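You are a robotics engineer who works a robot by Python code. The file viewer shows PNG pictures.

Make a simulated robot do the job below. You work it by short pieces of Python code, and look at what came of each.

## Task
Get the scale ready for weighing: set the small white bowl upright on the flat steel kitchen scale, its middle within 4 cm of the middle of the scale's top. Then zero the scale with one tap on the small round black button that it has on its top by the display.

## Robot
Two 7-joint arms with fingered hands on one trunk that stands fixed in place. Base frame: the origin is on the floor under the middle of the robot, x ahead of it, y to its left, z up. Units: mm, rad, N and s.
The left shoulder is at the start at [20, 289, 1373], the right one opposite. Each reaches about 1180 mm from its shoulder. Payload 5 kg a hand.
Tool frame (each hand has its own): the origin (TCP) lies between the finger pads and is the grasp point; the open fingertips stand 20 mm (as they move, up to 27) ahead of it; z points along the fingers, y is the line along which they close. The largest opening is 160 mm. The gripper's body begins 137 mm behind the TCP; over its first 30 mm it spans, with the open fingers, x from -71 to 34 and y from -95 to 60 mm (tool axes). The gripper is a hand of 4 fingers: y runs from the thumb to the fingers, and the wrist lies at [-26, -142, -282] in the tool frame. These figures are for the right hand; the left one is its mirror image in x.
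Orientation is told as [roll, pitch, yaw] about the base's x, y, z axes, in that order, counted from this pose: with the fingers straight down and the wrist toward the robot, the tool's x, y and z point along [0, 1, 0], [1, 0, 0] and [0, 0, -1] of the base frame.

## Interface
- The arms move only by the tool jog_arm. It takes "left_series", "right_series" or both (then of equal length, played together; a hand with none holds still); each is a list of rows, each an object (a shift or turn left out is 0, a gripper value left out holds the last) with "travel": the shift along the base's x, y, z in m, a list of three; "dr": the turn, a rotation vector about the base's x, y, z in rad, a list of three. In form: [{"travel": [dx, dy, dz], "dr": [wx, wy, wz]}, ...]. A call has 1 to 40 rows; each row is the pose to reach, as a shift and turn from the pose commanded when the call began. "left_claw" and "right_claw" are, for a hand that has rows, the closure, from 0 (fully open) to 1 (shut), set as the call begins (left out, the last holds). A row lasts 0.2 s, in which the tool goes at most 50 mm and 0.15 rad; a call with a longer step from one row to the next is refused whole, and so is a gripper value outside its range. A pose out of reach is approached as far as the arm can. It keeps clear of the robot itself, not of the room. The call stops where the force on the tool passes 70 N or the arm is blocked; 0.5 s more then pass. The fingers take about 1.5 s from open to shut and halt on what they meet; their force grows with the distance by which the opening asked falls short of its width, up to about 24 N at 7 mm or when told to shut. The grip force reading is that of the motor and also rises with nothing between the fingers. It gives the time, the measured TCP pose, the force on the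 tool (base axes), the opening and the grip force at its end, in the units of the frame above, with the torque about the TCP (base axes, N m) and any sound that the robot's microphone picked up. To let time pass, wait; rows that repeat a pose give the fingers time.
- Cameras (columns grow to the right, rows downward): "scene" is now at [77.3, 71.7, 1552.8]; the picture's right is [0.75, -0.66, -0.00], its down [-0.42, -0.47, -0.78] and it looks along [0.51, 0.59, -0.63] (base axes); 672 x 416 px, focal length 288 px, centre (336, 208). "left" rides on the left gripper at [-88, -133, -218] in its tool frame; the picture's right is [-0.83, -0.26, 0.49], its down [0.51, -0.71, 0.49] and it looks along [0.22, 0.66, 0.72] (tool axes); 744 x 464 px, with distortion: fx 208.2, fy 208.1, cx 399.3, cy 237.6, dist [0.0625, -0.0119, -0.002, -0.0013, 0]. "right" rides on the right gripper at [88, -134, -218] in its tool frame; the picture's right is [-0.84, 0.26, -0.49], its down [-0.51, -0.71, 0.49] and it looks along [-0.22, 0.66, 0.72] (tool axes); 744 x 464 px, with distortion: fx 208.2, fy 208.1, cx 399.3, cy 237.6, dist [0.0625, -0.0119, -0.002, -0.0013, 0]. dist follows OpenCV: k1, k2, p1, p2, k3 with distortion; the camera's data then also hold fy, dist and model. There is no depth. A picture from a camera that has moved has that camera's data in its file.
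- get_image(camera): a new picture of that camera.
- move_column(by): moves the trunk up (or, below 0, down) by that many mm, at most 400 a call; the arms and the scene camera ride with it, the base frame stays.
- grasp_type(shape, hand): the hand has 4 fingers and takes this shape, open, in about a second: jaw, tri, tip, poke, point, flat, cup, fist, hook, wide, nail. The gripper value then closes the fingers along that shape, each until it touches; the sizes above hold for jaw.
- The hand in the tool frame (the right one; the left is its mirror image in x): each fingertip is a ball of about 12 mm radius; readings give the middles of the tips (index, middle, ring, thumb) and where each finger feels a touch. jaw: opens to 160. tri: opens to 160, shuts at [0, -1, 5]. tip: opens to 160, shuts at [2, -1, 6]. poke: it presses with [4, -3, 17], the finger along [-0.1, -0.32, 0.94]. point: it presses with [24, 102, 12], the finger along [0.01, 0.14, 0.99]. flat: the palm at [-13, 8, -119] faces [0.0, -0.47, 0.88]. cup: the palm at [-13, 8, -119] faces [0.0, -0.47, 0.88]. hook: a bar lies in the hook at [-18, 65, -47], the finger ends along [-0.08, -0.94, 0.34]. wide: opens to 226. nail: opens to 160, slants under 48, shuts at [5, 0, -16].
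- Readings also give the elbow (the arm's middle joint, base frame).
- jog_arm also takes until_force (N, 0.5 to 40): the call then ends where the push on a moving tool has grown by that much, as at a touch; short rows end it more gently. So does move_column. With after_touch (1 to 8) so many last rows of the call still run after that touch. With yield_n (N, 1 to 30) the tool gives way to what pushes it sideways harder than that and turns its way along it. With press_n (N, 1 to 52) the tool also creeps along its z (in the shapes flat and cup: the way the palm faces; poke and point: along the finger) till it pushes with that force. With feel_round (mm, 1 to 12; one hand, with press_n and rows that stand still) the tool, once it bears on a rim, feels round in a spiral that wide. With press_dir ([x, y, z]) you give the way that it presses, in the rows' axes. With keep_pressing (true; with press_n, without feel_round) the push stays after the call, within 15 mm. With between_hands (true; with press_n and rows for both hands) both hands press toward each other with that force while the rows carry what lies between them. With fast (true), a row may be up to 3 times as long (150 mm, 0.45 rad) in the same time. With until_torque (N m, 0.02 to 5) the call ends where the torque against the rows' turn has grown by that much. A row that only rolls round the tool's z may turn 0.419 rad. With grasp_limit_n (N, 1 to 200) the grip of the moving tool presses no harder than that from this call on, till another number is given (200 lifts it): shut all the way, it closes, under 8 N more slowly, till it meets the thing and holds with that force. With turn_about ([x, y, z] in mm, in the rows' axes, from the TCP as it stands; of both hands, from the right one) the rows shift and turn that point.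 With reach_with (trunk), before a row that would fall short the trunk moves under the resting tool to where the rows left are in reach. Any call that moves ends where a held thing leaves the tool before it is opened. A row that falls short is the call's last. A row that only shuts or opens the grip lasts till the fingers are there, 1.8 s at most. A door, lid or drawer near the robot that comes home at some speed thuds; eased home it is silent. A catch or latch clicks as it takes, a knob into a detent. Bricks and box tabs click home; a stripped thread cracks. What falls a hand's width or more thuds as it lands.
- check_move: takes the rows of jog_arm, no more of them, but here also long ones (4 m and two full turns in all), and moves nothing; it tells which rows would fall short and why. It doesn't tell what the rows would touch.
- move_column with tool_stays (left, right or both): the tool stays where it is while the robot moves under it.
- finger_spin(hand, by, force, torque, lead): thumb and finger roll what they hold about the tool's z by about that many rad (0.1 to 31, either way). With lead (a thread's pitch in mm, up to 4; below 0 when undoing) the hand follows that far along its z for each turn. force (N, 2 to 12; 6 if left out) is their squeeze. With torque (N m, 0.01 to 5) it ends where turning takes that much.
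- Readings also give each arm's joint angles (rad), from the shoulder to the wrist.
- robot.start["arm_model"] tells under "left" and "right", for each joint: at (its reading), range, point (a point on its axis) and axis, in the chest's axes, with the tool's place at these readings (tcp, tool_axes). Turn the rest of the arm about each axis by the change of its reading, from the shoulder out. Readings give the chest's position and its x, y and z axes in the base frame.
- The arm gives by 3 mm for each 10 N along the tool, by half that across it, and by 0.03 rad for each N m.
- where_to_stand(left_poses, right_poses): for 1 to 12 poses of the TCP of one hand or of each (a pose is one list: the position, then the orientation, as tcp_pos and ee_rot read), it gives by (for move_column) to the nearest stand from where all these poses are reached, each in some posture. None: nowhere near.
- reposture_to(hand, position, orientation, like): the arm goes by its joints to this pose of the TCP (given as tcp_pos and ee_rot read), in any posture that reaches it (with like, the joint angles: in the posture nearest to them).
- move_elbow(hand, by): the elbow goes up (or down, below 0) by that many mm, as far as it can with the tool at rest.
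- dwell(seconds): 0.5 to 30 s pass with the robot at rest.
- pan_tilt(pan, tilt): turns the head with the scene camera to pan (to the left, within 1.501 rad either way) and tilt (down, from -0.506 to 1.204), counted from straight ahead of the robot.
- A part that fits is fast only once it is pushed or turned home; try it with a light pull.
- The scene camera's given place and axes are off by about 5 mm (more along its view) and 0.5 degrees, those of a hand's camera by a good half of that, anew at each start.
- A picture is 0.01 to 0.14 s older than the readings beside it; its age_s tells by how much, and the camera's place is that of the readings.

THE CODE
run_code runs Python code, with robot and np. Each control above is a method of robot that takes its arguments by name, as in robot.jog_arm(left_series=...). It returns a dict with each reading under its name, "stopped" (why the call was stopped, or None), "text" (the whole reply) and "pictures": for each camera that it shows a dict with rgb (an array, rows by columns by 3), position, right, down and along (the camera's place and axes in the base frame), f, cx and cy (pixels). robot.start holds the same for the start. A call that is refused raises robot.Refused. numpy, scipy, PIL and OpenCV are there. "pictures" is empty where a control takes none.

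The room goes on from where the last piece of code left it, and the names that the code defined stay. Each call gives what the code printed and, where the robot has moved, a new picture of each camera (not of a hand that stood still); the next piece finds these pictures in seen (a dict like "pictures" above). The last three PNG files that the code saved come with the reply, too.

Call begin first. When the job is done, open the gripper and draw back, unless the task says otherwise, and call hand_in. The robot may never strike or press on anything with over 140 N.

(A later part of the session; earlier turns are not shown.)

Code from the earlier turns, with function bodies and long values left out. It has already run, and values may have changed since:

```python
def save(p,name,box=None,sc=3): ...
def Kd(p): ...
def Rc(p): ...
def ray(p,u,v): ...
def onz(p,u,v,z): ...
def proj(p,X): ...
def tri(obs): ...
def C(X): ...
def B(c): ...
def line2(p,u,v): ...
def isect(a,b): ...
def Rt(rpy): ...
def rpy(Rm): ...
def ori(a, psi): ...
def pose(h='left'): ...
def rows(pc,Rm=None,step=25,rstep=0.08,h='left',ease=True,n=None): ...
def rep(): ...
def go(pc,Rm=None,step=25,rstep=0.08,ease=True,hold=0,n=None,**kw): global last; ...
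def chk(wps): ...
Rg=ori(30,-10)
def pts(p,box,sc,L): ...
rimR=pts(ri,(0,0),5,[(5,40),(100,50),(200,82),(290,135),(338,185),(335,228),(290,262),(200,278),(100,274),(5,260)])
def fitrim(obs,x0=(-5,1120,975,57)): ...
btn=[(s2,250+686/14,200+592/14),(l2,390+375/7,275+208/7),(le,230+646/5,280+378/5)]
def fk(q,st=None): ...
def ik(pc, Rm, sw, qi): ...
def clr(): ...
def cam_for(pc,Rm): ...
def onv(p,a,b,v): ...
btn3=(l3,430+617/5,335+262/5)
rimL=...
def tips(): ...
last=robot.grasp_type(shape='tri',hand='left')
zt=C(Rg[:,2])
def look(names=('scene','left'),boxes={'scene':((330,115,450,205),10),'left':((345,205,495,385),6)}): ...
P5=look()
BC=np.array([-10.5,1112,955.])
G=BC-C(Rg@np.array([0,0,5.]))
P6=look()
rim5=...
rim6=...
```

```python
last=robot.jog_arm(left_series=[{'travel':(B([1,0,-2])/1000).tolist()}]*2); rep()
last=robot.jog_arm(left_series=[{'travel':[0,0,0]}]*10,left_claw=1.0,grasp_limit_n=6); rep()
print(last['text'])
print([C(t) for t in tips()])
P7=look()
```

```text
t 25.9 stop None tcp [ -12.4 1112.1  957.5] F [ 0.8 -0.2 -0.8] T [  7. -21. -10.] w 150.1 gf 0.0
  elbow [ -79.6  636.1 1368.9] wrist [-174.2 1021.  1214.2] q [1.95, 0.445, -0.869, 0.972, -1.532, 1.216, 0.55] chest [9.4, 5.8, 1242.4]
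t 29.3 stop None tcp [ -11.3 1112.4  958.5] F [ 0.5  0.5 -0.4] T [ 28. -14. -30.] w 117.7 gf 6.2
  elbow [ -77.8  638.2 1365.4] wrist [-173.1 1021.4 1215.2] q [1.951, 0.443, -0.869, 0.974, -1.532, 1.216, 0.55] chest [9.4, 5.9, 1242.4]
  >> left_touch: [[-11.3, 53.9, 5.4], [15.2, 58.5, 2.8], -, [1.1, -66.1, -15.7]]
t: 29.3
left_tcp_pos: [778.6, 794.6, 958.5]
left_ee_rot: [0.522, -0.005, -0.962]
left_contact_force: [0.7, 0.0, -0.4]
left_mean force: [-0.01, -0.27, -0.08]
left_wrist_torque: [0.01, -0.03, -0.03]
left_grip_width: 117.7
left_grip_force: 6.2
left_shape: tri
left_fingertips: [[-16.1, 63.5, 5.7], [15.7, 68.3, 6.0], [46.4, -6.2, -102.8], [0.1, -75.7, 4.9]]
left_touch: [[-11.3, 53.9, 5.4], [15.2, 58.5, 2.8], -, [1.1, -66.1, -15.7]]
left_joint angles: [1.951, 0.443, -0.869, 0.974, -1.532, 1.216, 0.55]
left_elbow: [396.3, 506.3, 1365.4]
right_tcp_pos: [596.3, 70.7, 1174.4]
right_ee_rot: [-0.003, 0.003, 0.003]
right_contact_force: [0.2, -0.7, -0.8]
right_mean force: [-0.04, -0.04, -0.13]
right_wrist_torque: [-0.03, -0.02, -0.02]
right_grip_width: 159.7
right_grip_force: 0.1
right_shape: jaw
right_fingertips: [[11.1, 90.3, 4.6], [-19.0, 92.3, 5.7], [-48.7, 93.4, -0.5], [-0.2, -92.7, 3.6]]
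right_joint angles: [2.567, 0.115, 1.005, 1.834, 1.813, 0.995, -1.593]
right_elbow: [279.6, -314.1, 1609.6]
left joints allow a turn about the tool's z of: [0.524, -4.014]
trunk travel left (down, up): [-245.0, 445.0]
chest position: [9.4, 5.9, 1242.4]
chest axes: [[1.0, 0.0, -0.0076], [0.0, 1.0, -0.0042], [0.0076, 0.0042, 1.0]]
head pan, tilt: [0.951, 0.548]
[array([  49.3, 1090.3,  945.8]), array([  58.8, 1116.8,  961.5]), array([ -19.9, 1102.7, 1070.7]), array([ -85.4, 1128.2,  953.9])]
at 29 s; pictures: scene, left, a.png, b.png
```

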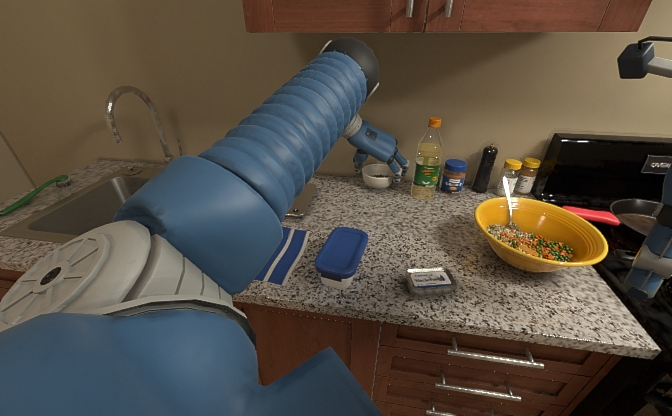

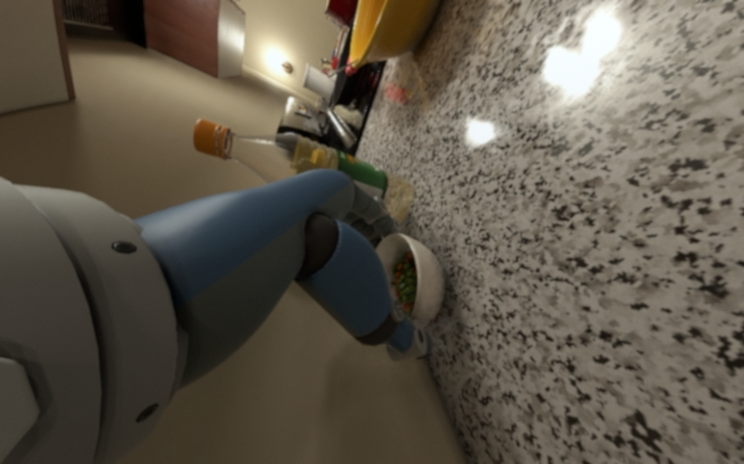

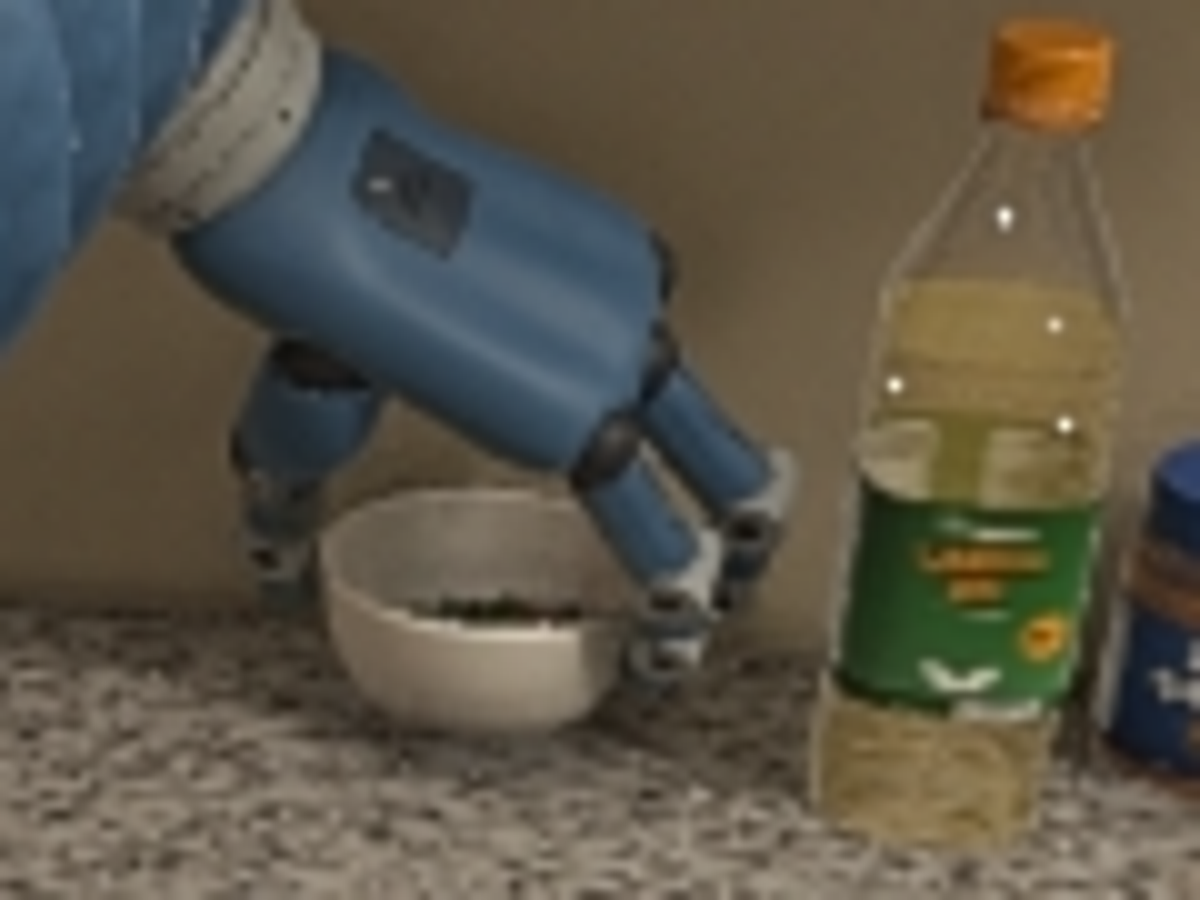

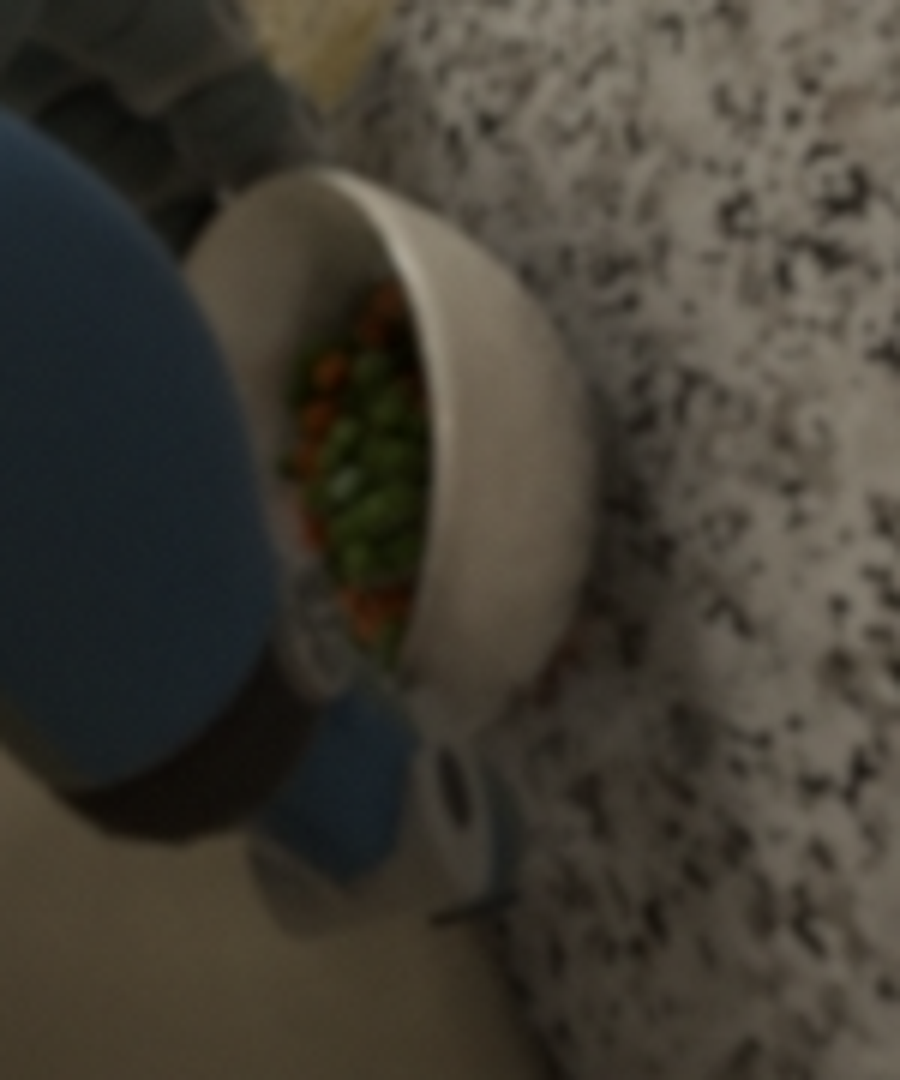

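```python
last=robot.jog_arm(left_series=[{'travel':[0,0,0]}]*4,left_claw=1.0,grasp_limit_n=14); rep()
p=C(pose()[0]); Gp=p.copy()
go(p+[0,-4,15],None,step=3,hold=4); print(last['left_mean force'],last['left_fingertips'])
P8=look()
```

```text
t 30.2 stop None tcp [ -11.5 1112.4  958.2] F [ 0.7 -0.8  0.1] T [ -7. -92.   0.] w 115.9 gf 14.1
  elbow [ -81.5  634.6 1368.7] wrist [-173.8 1021.4 1214.6] q [1.951, 0.445, -0.869, 0.974, -1.532, 1.216, 0.55] chest [10.1, 4.7, 1243.2]
  >> left_touch: [[-10.7, 54.2, 6.4], [14.8, 58.1, 3.3], -, [1.1, -65.8, -15.5]]
t 32.7 stop None tcp [  -9.4 1108.4  974.3] F [ 0.4 -0.4 -3.6] T [-35.  21.   0.] w 115.8 gf 14.3
  elbow [ -75.2  628.6 1376.1] wrist [-171.4 1017.2 1230.9] q [1.979, 0.428, -0.885, 1.0, -1.539, 1.225, 0.555] chest [10.3, 4.9, 1243.2]
  >> left_touch: [[-11.4, 54.6, 6.3], [14.7, 58.6, 3.0], -, [1.9, -65.9, -15.7]]
[0.13, -0.14, -2.98] [[-16.2, 63.2, 5.5], [14.9, 67.6, 6.6], [46.4, -6.2, -102.8], [1.3, -74.6, 5.1]]
at 33 s; pictures: scene, left, a.png, b.png
```

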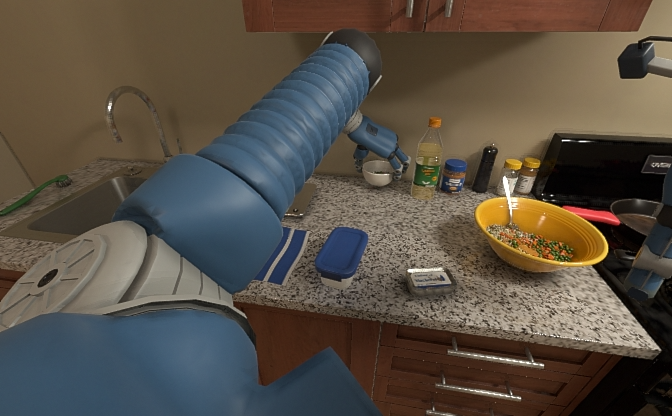

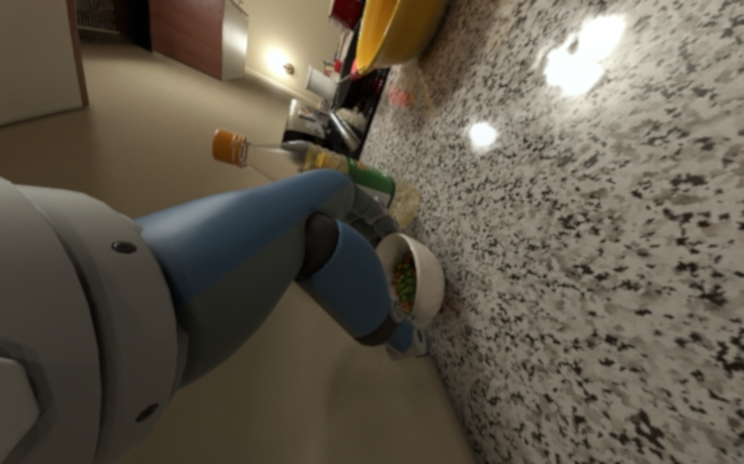

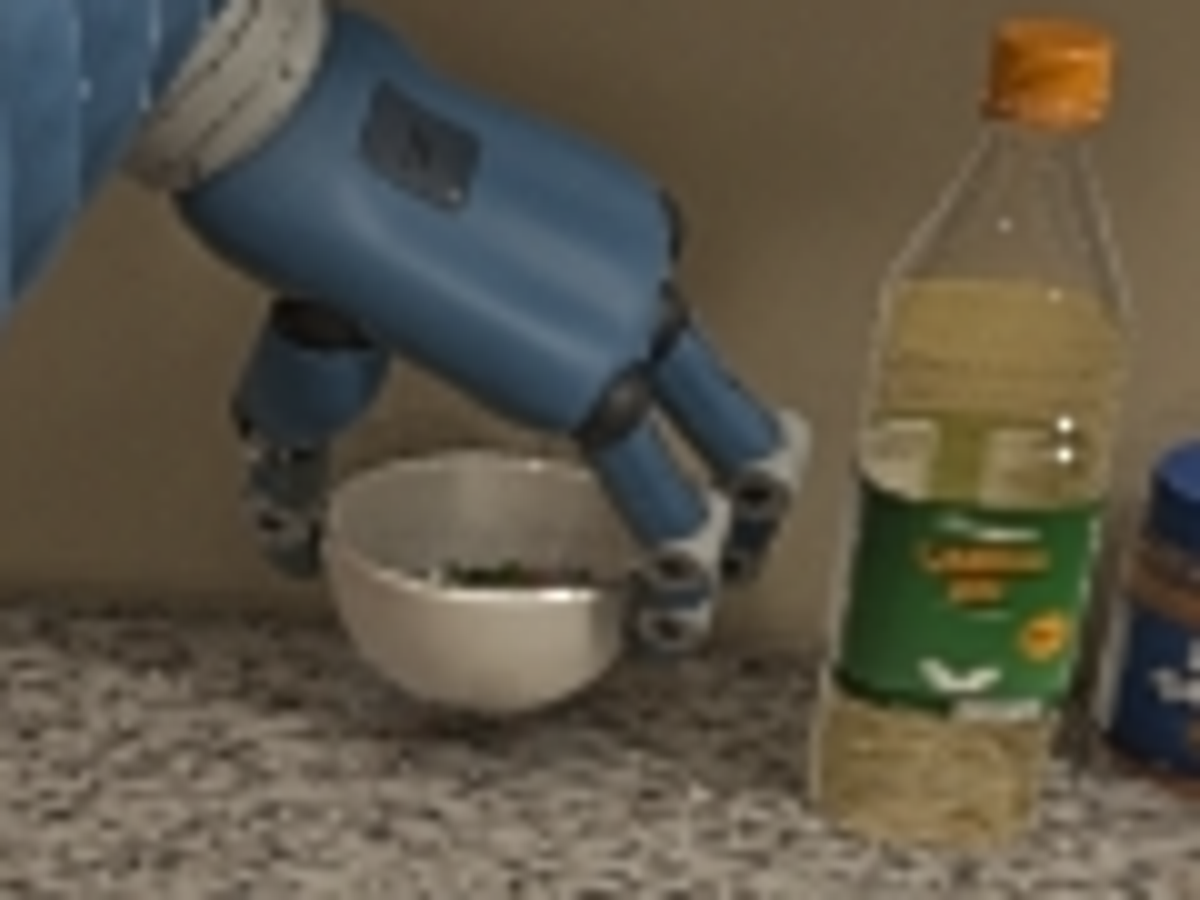

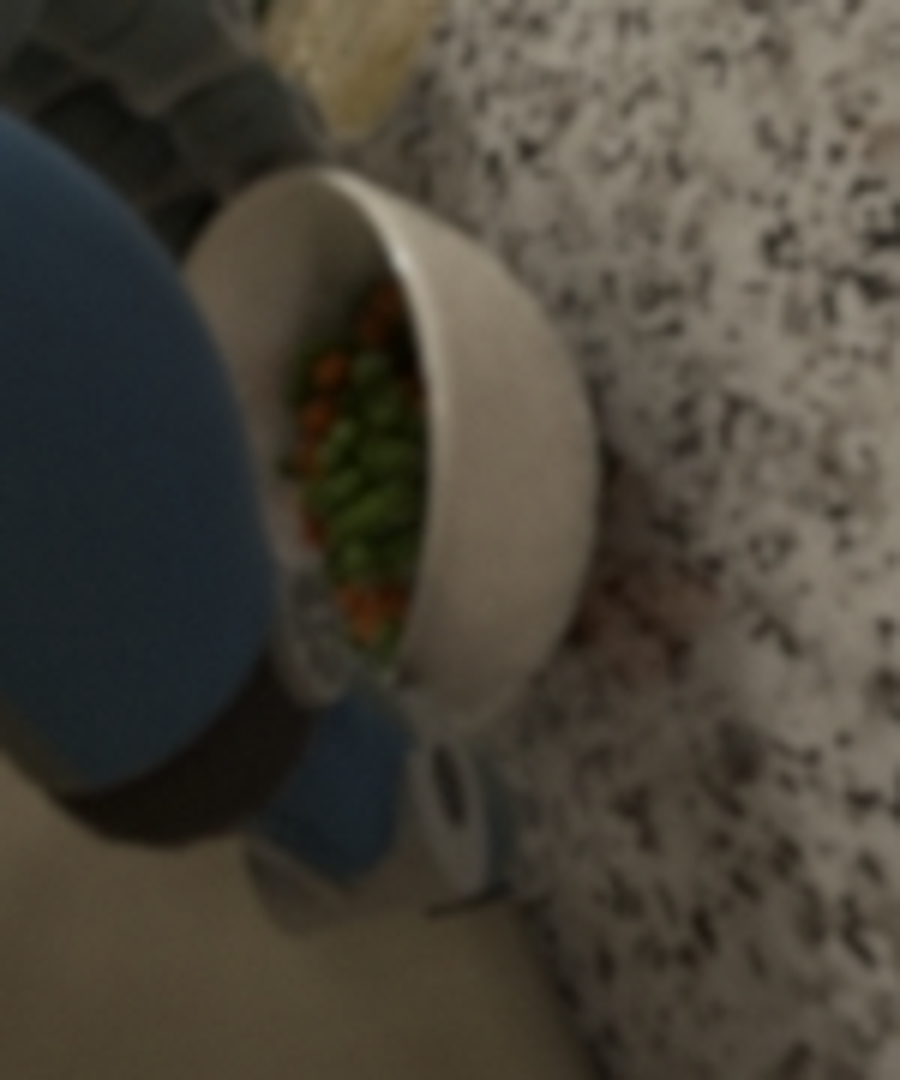

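```python
go([-70,1045,1003],None,step=15); clr()
go([-316,949,1003],None,step=18,hold=3); clr(); print(last['left_mean force'])
P9=look(boxes={'scene':((240,130,360,230),9),'left':((345,205,565,425),5)})
```

```text
t 35.3 stop None tcp [ -70.4 1043.2 1002. ] F [-0.6  0.5 -3. ] T [-28.  28. -10.] w 114.4 gf 13.5
  elbow [ -80.5  602.2 1448.8] wrist [-232.2  951.9 1258.6] q [2.15, 0.387, -0.958, 1.306, -1.571, 1.272, 0.365] chest [9.5, 5.7, 1244.0]
  >> left_touch: [[-11.7, 54.1, 5.6], [15.2, 58.0, 3.1], -, [0.9, -66.2, -15.9]]
  forearm axis to cabinet 103
t 40.3 stop None tcp [-316.2  950.1 1002.8] F [ 0.  -0.7 -2.9] T [  7. -21. -10.] w 114.4 gf 14.3
  elbow [-209.5  604.8 1466. ] wrist [-478.2  858.9 1259.4] q [2.313, 0.627, -1.232, 1.433, -1.71, 1.491, 0.075] chest [8.1, 7.1, 1243.4]
  >> left_touch: [[-12.8, 53.4, 6.3], [15.1, 57.9, 3.0], -, [1.2, -66.6, -15.2]]
  forearm axis to cabinet 134
[-0.46, 0.03, -2.97]
at 40 s; pictures: scene, left, a.png, b.png
```

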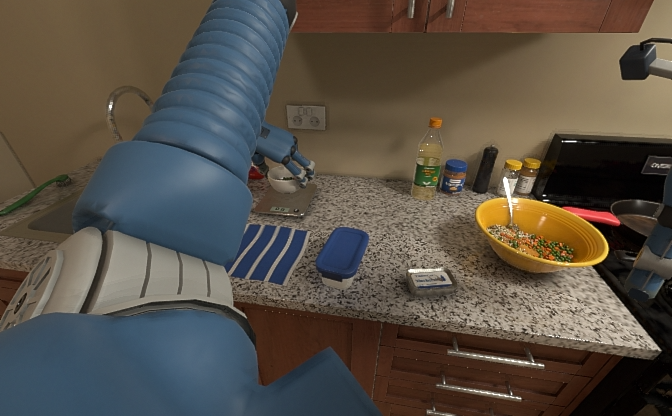

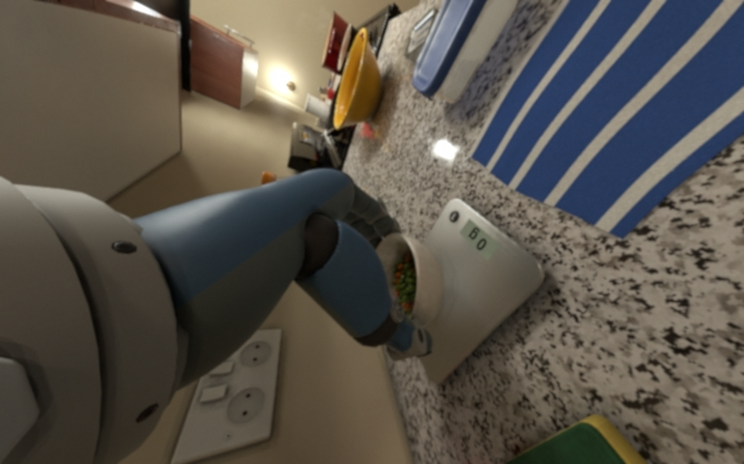

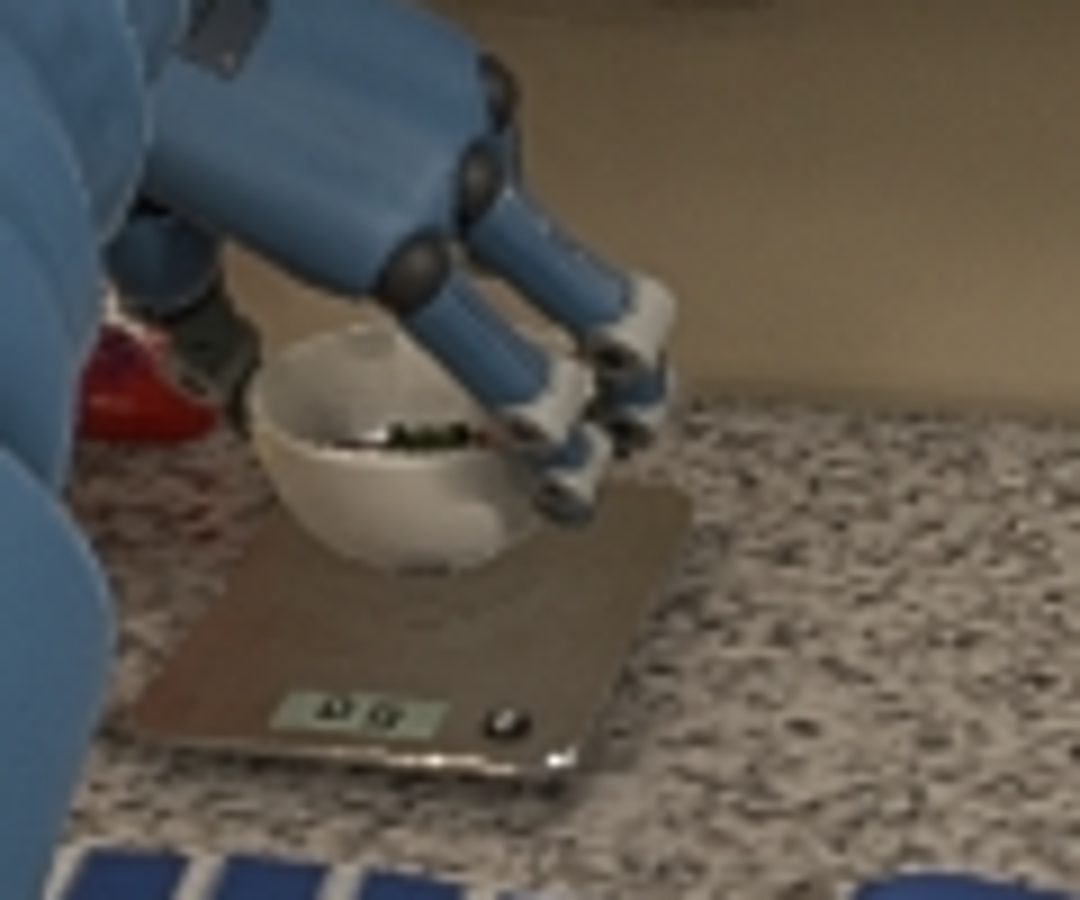

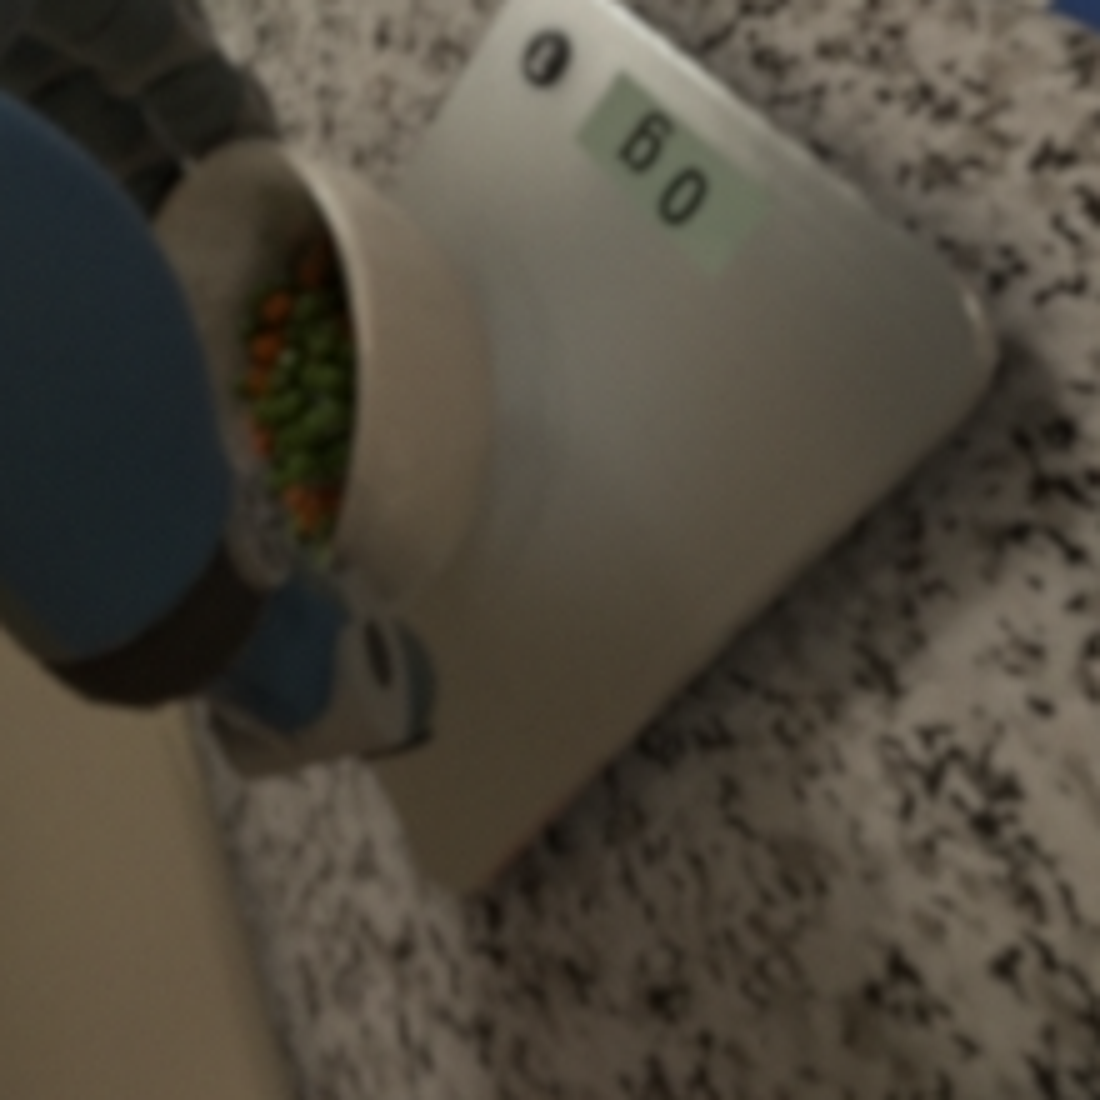

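```python
l9=P9['left']
btn9=(l9,345+545/5,205+57/5)
X,e=tri(btn[1:]+[btn3,btn9]);print('btn',C(X),e)
print([C(onz(*o,928)) for o in pts(l9,(345,205),5,[(1025,340),(447,912),(540,-45)])])
p=C(pose()[0])
go([p[0],p[1],986],None,step=6)
go([p[0],p[1],966],None,step=1.5,ease=False,until_force=2.5)
last=robot.dwell(seconds=0.6); rep(); print(last.get('left_mean force'))
P10=look(boxes={'scene':((240,130,360,230),9),'left':((345,185,565,405),5)})
```

```text
btn [-261.   864.   929.1] [2.0, 1.2, 2.0, 0.9]
[array([-401.1,  841.6,  928. ]), array([-400.7, 1051.3,  928. ]), array([-235.7,  842. ,  928. ])]
t 41.7 stop None tcp [-317.6  949.6  986.8] F [ 0.1 -0.3 -2.9] T [ -0. -28. -40.] w 114.5 gf 13.9
  elbow [-209.7  612.5 1458.2] wrist [-479.5  858.4 1243.4] q [2.295, 0.641, -1.211, 1.438, -1.7, 1.477, 0.052] chest [8.2, 7.2, 1243.4]
  >> left_touch: [[-11.4, 53.8, 6.0], [14.9, 58.2, 3.0], -, [2.3, -64.3, -16.3]]
t 44.4 stop stopped in row 11 (left hand): the force on the tool changed by as much as was asked; the commanded pose now lies on the row's line, as far along as the tool got tcp [-315.4  950.4  977.2] F [-0.1 -0.6 -1.9] T [  7. -35.  20.] w 113.5 gf 14.3
  elbow [-212.1  613.8 1455.3] wrist [-477.7  860.  1233.8] q [2.281, 0.649, -1.196, 1.436, -1.693, 1.468, 0.044] chest [8.0, 7.0, 1243.4]
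  >> left_touch: [[-11.5, 52.8, 6.0], [15.3, 57.6, 2.4], -, [0.4, -65.2, -15.7]]
  >> stopped in row 11 (left hand): the force on the tool changed by as much as was asked; the commanded pose now lies on the row's line, as far along as the tool got
t 45.0 stop None tcp [-315.4  950.4  977.2] F [-0.6  0.  -2.5] T [ 14. -14.  20.] w 113.5 gf 13.8
  elbow [-212.1  613.8 1455.3] wrist [-478.   859.9 1233.6] q [2.279, 0.649, -1.196, 1.436, -1.693, 1.468, 0.042] chest [8.0, 7.0, 1243.4]
  >> left_touch: [[-11.9, 52.9, 5.9], [14.7, 58.3, 3.2], -, [0.8, -65.8, -16.2]]
[0.47, 0.39, -2.34]
at 45 s; pictures: scene, left, a.png, b.png
```

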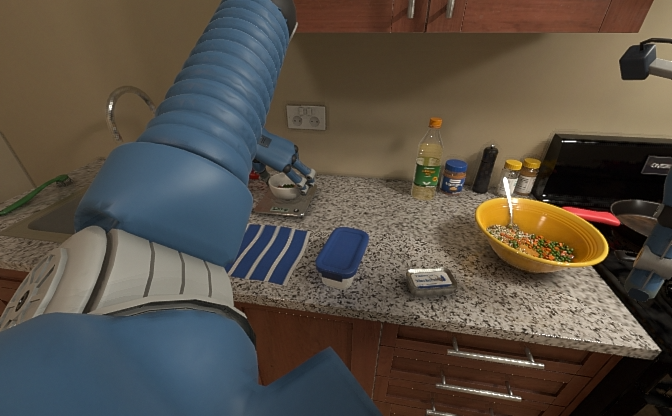

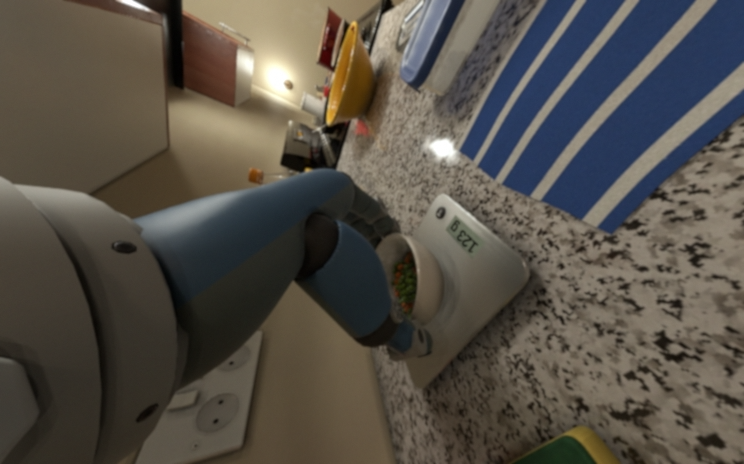

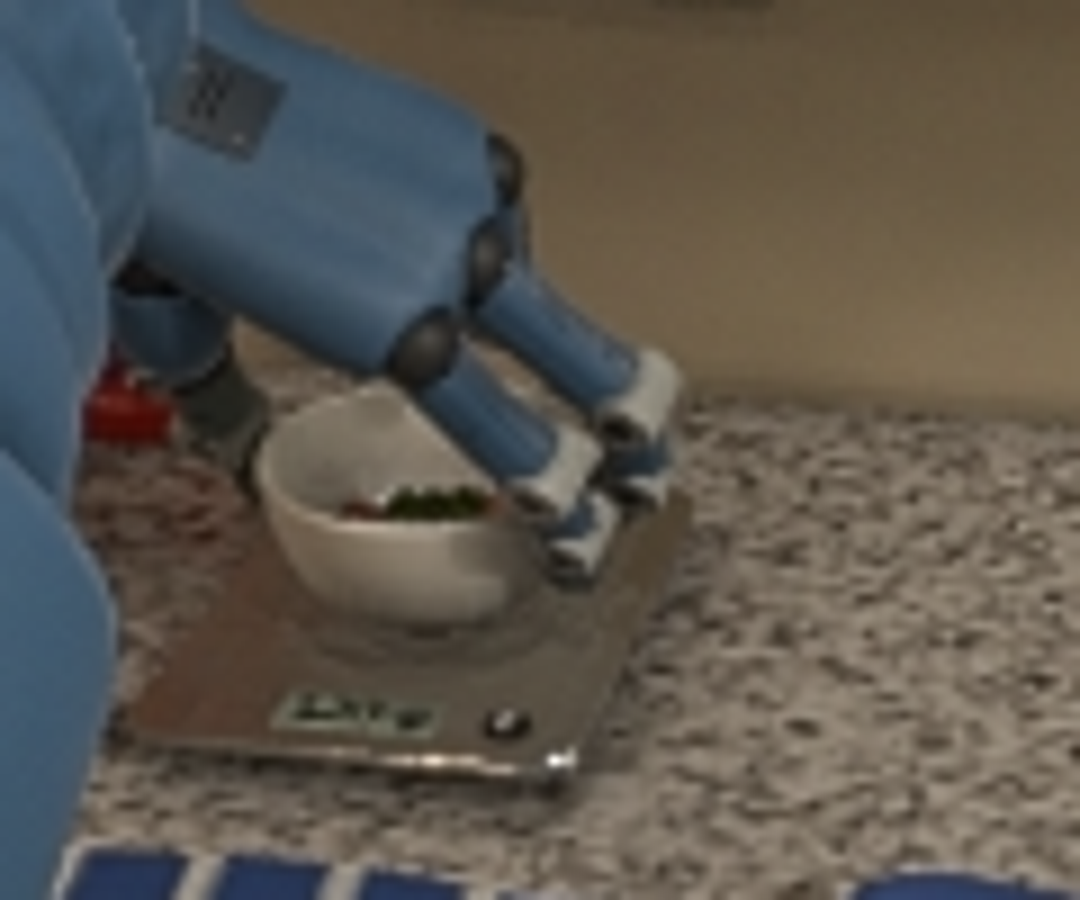

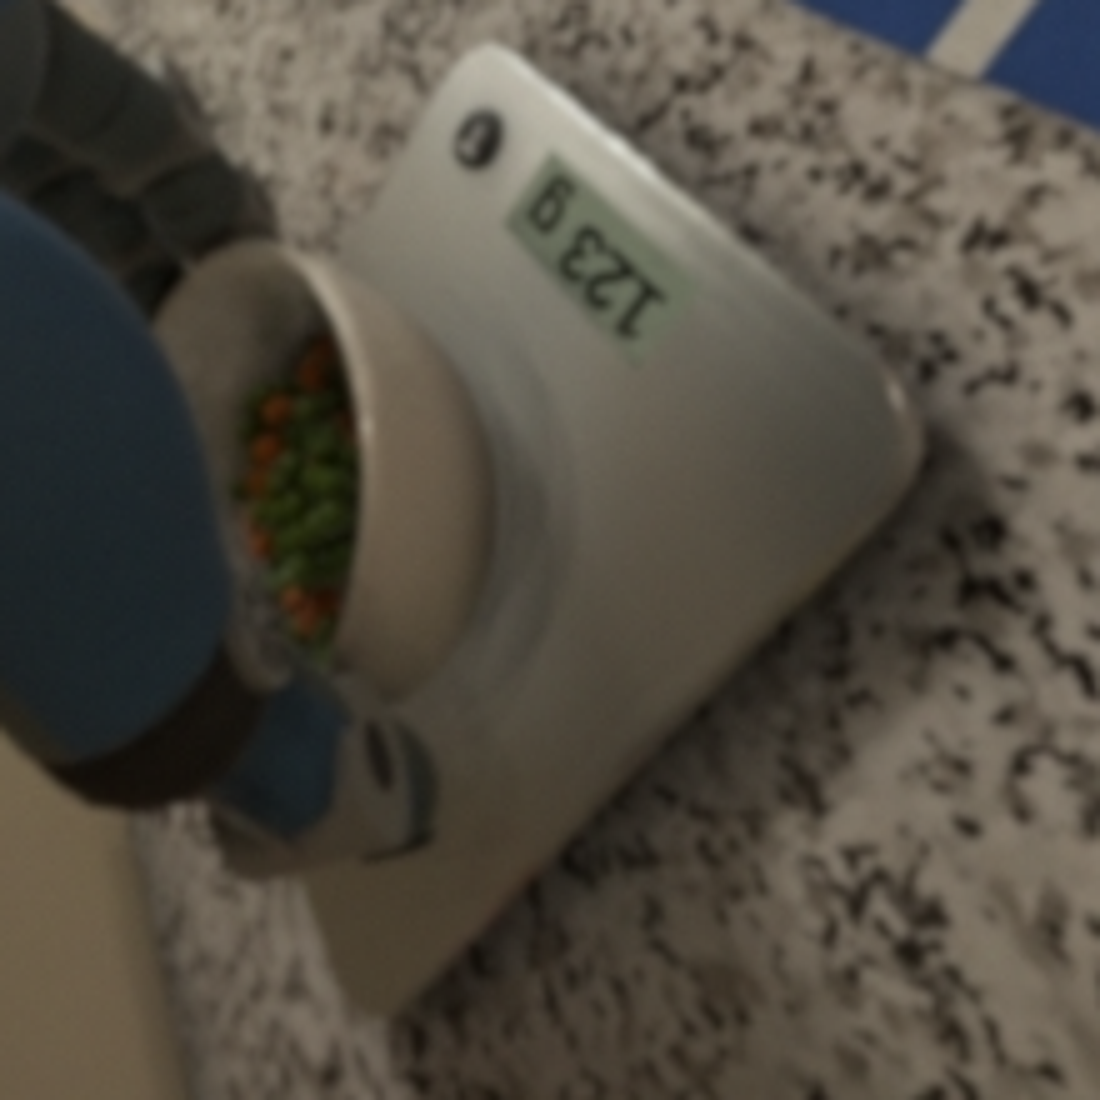

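```python
last=robot.jog_arm(left_series=[{'travel':[0,0,-0.0008]}]*4); rep(); print(last.get('left_mean force'))
last=robot.jog_arm(left_series=[{'travel':[0,0,0]}]*4,left_claw=1.0,grasp_limit_n=4); rep(); print(last.get('left_mean force'))
last=robot.jog_arm(left_series=[{'travel':[0,0,0]}]*6,left_claw=0.0); rep(); print(last.get('left_mean force'))
P11=look(boxes={'scene':((240,130,360,230),9),'left':((345,185,565,405),5)})
```

```text
t 45.8 stop None tcp [-315.4  950.9  977.1] F [-0.9 -1.8 -0.2] T [   7. -106.  -10.] w 113.5 gf 14.0
  elbow [-212.   615.2 1451.7] wrist [-477.9  859.6 1233.2] q [2.279, 0.651, -1.194, 1.433, -1.693, 1.47, 0.044] chest [7.8, 6.7, 1243.5]
  >> left_touch: [[-10.7, 53.1, 5.8], [15.4, 57.7, 3.1], -, [0.8, -66.0, -15.6]]
[-0.69, -0.39, -0.29]
t 47.2 stop None tcp [-315.4  950.6  975.9] F [-0.8 -0.4 -1. ] T [14. 14. 50.] w 117.7 gf 4.3
  elbow [-212.   615.2 1451.7] wrist [-478.   859.4 1232. ] q [2.279, 0.651, -1.194, 1.433, -1.693, 1.468, 0.044] chest [7.9, 6.7, 1243.5]
  >> left_touch: [[-11.5, 53.3, 6.3], [14.1, 57.7, 2.4], -, [2.5, -66.0, -14.7]]
[-0.72, -0.43, -0.02]
t 49.8 stop None tcp [-316.1  949.9  974.8] F [ 0.1 -0.4  0.2] T [-14. -28.  30.] w 157.7 gf 0.0
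  elbow [-212.6  617.2 1452.7] wrist [-478.2  859.3 1231.5] q [2.278, 0.651, -1.194, 1.435, -1.691, 1.466, 0.042] chest [7.9, 6.7, 1243.5]
[-0.14, -0.1, 0.15]
at 50 s; pictures: scene, left, a.png, b.png
```

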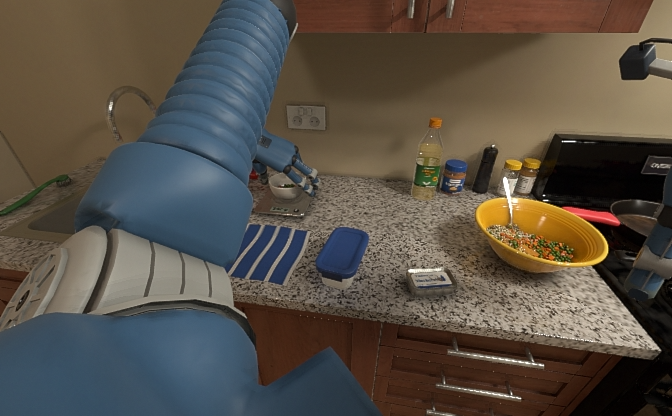

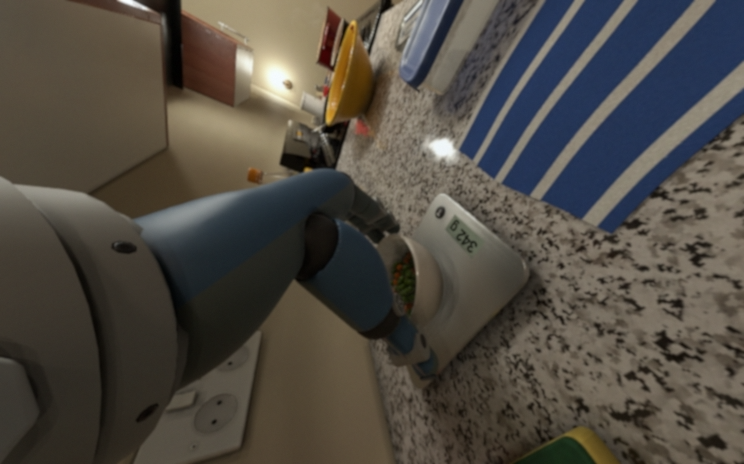

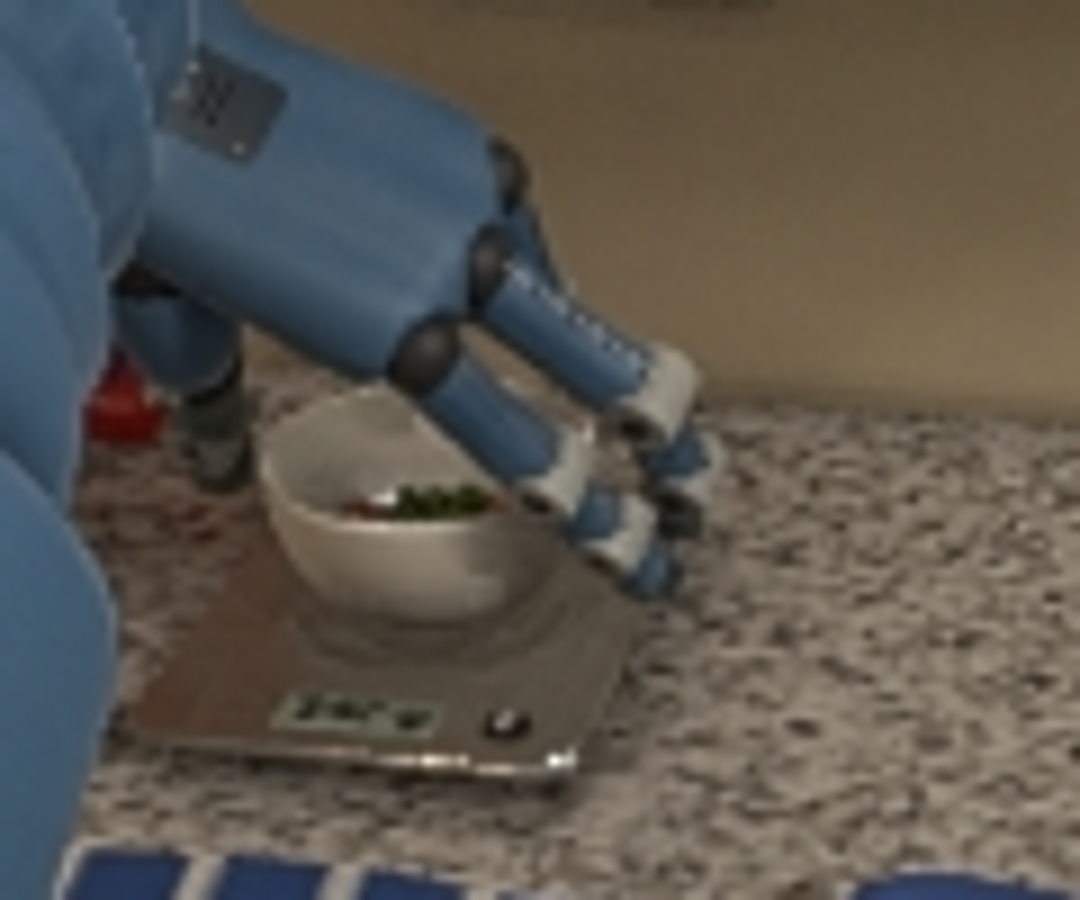

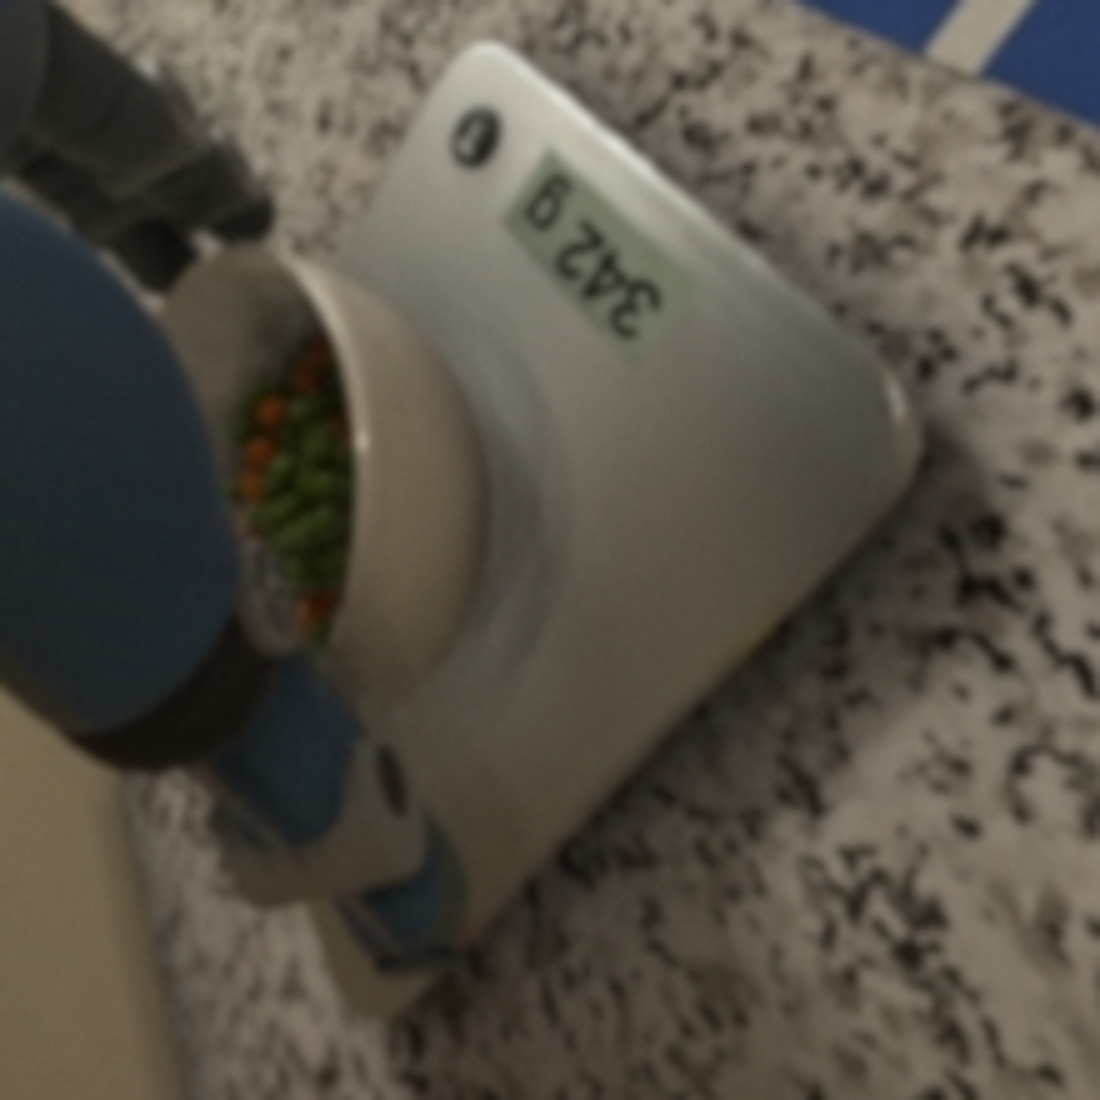

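```python
p=C(pose()[0])
go(p-zt*80,None,step=15); clr()
Rp=ori(22,-10)
go([-261,830,1045],Rp,step=20); clr()
last=robot.grasp_type(shape='poke',hand='left'); rep(); print(last['left_fingertips'],[C(t) for t in tips()])
P12=look(boxes={'scene':((240,130,360,230),9),'left':((345,205,565,425),5)})
```

```text
t 52.1 stop None tcp [-323.3  912.5 1043.7] F [-0.4 -0.6  0.6] T [ 14.   0. -40.] w 157.7 gf 0.0
  elbow [-194.4  585.8 1501.7] wrist [-485.2  821.3 1300.3] q [2.379, 0.555, -1.326, 1.545, -1.735, 1.546, 0.037] chest [7.9, 6.4, 1243.6]
  forearm axis to cabinet 127
t 54.2 stop None tcp [-261.3  828.  1044.8] F [ 0.2 -0.1 -0.1] T [-14. -28.  60.] w 157.7 gf 0.1
  elbow [-120.2  560.2 1528.4] wrist [-414.5  771.5 1316.3] q [2.365, 0.365, -1.33, 1.784, -1.789, 1.548, 0.066] chest [7.3, 5.4, 1242.6]
  forearm axis to cabinet 150
t 55.8 stop None tcp [-261.8  828.  1045.2] F [-0.2 -0.1  0.4] T [-42. -28. -20.] w 0.1 gf 0.1
  elbow [-120.2  560.2 1528.4] wrist [-415.6  771.  1316.3] q [2.367, 0.365, -1.332, 1.785, -1.787, 1.546, 0.063] chest [7.2, 5.4, 1242.6]
[[-3.9, 11.9, 7.5], [16.8, -5.2, -67.4], [45.3, -11.3, -78.3], [-17.6, -2.4, -57.8]] [array([-250.3,  825.2, 1036.8]), array([-268.6,  819.1, 1114. ]), array([-270.8,  842.1, 1134.8]), array([-270.7,  790.8, 1092.1])]
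at 56 s; pictures: scene, left, a.png, b.png
```

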